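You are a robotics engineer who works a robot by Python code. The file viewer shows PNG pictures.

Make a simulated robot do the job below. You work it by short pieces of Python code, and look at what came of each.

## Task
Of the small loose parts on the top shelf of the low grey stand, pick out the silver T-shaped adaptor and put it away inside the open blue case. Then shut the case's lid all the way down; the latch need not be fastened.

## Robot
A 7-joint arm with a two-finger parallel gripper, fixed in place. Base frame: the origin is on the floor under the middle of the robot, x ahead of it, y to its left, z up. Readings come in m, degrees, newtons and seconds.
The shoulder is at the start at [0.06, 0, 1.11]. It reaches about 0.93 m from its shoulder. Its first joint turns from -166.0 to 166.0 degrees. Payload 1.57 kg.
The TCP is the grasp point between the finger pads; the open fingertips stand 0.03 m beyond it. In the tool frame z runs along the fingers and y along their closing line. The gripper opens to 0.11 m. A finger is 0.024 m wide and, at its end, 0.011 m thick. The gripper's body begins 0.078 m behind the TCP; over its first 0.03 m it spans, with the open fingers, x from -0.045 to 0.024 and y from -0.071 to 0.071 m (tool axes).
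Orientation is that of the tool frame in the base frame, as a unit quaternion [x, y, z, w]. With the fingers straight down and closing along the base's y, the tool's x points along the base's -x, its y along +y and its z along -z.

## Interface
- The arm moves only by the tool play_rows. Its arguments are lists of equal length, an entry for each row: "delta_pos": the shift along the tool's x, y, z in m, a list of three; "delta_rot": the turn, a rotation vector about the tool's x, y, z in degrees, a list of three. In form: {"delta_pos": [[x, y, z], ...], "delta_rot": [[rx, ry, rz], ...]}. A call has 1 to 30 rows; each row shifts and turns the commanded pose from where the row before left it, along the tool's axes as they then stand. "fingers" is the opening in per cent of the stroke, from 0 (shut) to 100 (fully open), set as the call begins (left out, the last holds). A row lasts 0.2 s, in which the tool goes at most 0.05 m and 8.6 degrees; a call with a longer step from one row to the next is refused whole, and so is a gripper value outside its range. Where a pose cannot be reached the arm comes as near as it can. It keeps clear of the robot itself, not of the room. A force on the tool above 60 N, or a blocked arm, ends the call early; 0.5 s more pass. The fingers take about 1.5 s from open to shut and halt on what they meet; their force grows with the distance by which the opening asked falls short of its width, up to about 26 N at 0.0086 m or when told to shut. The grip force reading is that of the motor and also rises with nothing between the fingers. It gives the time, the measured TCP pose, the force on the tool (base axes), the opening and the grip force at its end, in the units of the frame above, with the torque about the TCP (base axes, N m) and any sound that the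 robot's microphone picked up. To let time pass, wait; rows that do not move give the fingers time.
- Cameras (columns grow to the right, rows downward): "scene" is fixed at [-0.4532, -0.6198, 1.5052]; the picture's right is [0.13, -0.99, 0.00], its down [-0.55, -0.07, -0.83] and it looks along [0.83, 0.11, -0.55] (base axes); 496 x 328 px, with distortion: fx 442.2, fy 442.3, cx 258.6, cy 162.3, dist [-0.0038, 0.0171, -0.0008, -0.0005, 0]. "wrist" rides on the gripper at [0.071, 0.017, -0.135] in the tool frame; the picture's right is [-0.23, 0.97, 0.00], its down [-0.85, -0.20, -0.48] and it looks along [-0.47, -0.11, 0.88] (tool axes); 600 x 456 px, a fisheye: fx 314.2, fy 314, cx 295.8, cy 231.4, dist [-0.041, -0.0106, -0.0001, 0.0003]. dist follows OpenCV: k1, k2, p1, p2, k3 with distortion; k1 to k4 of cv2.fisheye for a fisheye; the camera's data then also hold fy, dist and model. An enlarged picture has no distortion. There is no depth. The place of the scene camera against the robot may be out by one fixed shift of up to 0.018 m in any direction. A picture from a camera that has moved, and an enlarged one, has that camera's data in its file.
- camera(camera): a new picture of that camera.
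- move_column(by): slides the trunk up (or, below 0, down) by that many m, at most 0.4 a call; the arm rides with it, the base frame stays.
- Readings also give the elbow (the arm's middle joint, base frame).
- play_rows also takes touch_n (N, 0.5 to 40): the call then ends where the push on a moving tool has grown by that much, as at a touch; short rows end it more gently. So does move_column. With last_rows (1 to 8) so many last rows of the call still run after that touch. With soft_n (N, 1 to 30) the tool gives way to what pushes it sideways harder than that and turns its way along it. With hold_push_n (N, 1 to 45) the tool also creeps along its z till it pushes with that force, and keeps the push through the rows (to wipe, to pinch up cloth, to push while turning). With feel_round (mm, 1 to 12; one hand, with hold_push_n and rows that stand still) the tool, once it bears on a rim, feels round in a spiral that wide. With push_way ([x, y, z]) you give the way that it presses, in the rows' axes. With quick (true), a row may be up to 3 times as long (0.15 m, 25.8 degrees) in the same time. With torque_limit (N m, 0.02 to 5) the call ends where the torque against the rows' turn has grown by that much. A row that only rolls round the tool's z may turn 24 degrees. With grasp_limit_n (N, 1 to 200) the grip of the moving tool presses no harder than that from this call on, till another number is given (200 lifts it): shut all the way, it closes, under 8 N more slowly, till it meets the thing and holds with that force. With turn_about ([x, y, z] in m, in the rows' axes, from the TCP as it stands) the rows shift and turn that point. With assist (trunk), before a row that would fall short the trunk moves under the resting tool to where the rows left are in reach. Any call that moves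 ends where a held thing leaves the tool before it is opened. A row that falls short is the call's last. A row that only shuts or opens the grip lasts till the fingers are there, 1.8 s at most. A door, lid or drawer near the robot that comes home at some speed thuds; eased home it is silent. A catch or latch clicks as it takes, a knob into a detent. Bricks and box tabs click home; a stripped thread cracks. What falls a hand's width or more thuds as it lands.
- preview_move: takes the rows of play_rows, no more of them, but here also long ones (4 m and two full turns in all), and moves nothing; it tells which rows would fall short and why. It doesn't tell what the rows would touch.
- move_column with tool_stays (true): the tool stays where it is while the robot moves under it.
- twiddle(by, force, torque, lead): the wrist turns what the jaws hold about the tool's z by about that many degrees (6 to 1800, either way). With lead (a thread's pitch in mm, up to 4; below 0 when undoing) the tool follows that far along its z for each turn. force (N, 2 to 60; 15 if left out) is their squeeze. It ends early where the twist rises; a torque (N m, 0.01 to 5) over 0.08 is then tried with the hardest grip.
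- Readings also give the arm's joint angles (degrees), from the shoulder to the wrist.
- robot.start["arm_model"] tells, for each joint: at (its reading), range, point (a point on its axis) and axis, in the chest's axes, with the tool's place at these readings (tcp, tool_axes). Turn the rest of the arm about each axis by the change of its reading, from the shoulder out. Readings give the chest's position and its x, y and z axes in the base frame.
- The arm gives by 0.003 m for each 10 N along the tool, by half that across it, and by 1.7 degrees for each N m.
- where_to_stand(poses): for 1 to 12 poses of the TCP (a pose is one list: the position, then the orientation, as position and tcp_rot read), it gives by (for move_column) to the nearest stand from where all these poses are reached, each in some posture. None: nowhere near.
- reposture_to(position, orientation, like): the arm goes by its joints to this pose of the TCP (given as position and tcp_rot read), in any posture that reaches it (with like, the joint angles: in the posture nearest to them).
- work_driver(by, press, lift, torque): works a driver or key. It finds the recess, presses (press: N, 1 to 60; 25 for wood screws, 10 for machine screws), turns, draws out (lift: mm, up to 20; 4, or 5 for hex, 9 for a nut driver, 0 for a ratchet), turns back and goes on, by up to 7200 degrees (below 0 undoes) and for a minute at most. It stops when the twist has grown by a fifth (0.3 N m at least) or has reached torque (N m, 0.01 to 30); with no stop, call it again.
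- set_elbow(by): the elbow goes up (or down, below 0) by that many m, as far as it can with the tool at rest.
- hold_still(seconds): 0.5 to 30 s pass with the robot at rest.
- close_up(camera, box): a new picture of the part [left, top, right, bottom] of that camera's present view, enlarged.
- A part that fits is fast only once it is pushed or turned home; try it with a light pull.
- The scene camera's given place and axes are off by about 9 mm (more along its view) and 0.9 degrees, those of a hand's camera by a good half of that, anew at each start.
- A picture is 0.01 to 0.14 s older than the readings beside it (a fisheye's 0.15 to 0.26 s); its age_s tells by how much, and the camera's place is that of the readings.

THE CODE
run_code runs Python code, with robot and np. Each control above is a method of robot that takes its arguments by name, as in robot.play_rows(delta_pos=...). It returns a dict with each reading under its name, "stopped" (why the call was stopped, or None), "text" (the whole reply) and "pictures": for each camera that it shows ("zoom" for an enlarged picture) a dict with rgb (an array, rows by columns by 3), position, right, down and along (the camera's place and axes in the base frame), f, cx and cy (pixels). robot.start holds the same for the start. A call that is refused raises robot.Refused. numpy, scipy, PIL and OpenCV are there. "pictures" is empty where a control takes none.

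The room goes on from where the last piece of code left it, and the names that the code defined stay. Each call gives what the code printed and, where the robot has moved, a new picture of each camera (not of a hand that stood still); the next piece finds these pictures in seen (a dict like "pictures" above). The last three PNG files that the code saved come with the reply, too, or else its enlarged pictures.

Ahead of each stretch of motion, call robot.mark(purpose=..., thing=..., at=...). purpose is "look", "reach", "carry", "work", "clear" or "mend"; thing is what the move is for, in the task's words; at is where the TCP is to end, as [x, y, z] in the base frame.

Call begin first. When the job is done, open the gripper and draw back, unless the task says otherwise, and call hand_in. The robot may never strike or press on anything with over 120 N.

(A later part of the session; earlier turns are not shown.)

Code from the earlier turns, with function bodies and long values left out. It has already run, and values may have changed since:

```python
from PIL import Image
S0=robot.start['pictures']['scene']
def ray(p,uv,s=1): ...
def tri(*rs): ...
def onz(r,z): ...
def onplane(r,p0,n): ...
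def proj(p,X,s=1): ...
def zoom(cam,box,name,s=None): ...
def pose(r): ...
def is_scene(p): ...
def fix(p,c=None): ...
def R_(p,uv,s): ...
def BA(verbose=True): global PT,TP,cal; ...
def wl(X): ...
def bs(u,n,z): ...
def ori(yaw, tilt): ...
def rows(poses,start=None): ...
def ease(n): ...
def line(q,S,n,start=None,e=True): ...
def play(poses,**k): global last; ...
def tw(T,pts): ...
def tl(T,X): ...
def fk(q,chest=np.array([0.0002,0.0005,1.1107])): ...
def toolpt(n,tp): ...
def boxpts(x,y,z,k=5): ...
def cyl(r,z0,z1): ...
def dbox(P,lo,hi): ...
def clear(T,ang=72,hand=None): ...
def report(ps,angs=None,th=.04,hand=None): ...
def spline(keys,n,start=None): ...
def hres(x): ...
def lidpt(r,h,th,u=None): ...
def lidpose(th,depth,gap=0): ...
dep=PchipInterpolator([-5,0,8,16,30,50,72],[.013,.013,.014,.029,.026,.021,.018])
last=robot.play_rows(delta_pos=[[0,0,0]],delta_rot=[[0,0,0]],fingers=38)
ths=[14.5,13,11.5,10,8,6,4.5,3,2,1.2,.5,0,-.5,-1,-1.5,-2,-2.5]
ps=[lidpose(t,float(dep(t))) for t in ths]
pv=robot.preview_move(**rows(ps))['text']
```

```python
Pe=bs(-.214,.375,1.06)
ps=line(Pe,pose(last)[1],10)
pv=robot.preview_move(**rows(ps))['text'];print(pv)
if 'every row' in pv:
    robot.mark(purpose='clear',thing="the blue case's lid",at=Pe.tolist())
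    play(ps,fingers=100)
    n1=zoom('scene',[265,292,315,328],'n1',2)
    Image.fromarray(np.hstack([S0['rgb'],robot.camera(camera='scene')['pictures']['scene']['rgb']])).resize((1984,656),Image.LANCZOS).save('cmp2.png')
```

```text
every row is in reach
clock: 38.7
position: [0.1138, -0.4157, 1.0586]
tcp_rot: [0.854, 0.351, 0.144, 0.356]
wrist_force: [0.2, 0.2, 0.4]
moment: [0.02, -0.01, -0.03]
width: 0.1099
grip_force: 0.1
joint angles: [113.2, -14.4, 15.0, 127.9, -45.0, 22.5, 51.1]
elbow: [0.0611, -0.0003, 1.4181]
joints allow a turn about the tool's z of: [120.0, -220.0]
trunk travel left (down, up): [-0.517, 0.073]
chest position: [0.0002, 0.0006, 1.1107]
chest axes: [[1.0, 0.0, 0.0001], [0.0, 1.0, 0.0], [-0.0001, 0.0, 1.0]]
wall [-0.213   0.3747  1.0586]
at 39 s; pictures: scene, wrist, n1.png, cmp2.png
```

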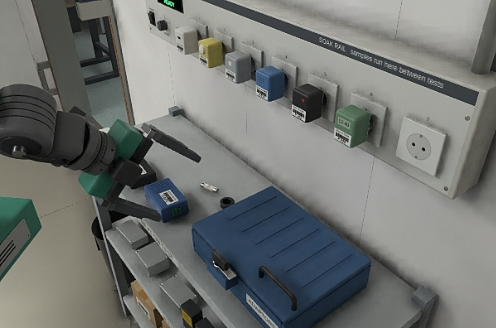

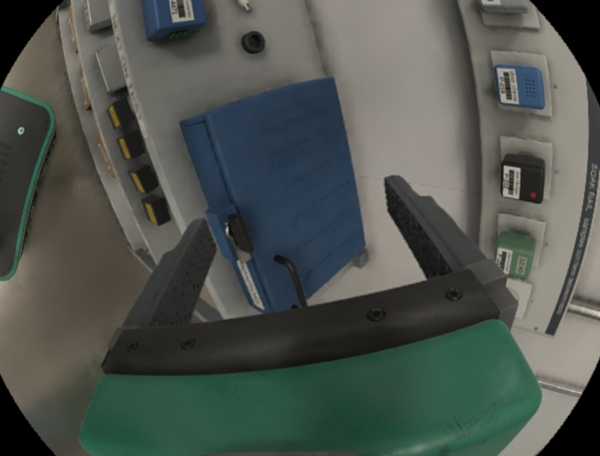

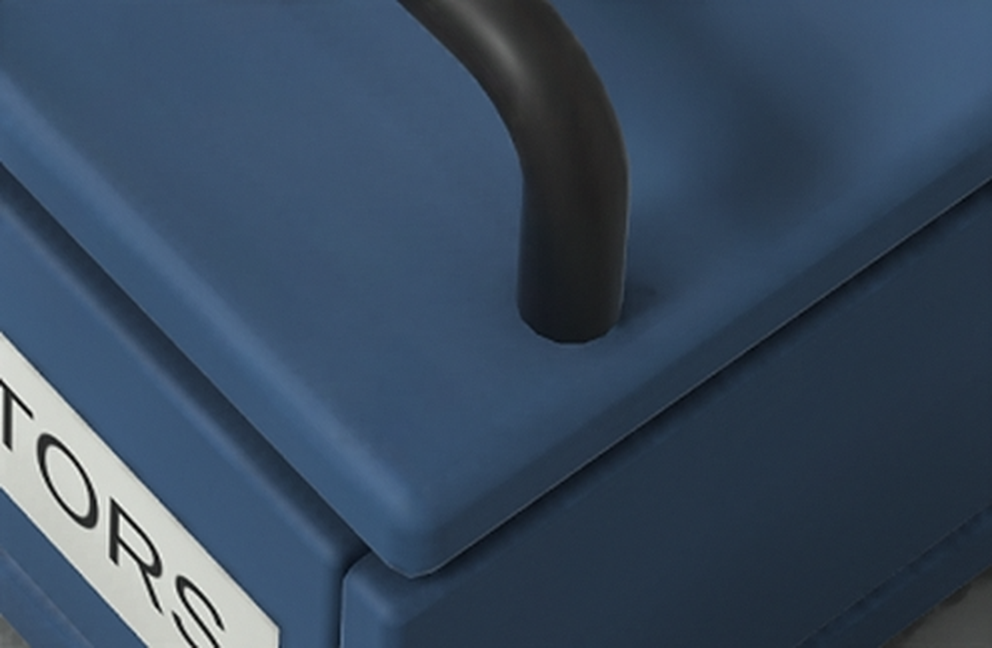

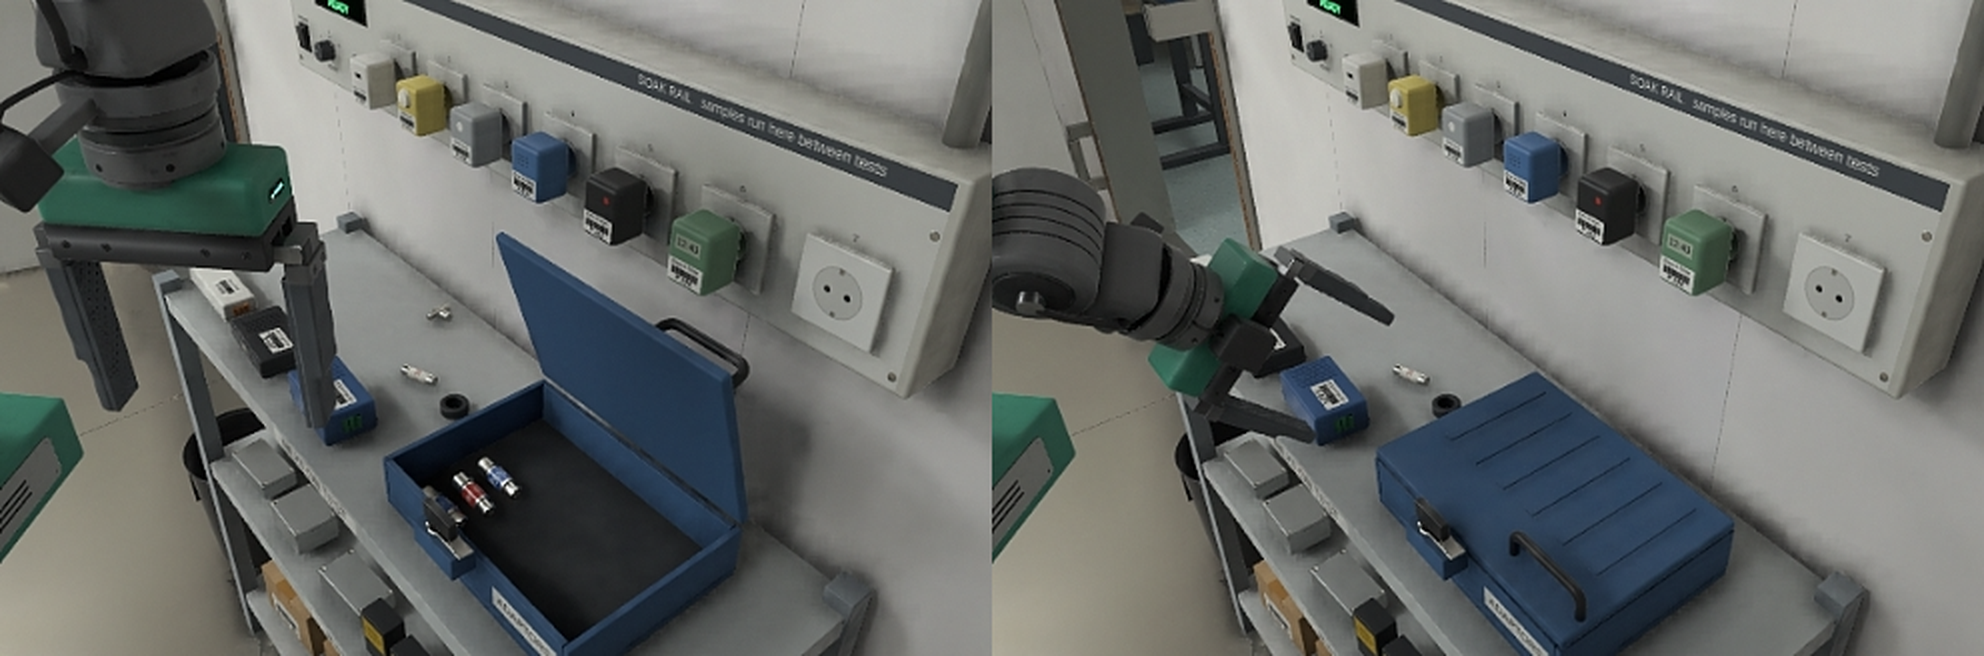

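Request:
hand_in()

```text
Handed in.
```

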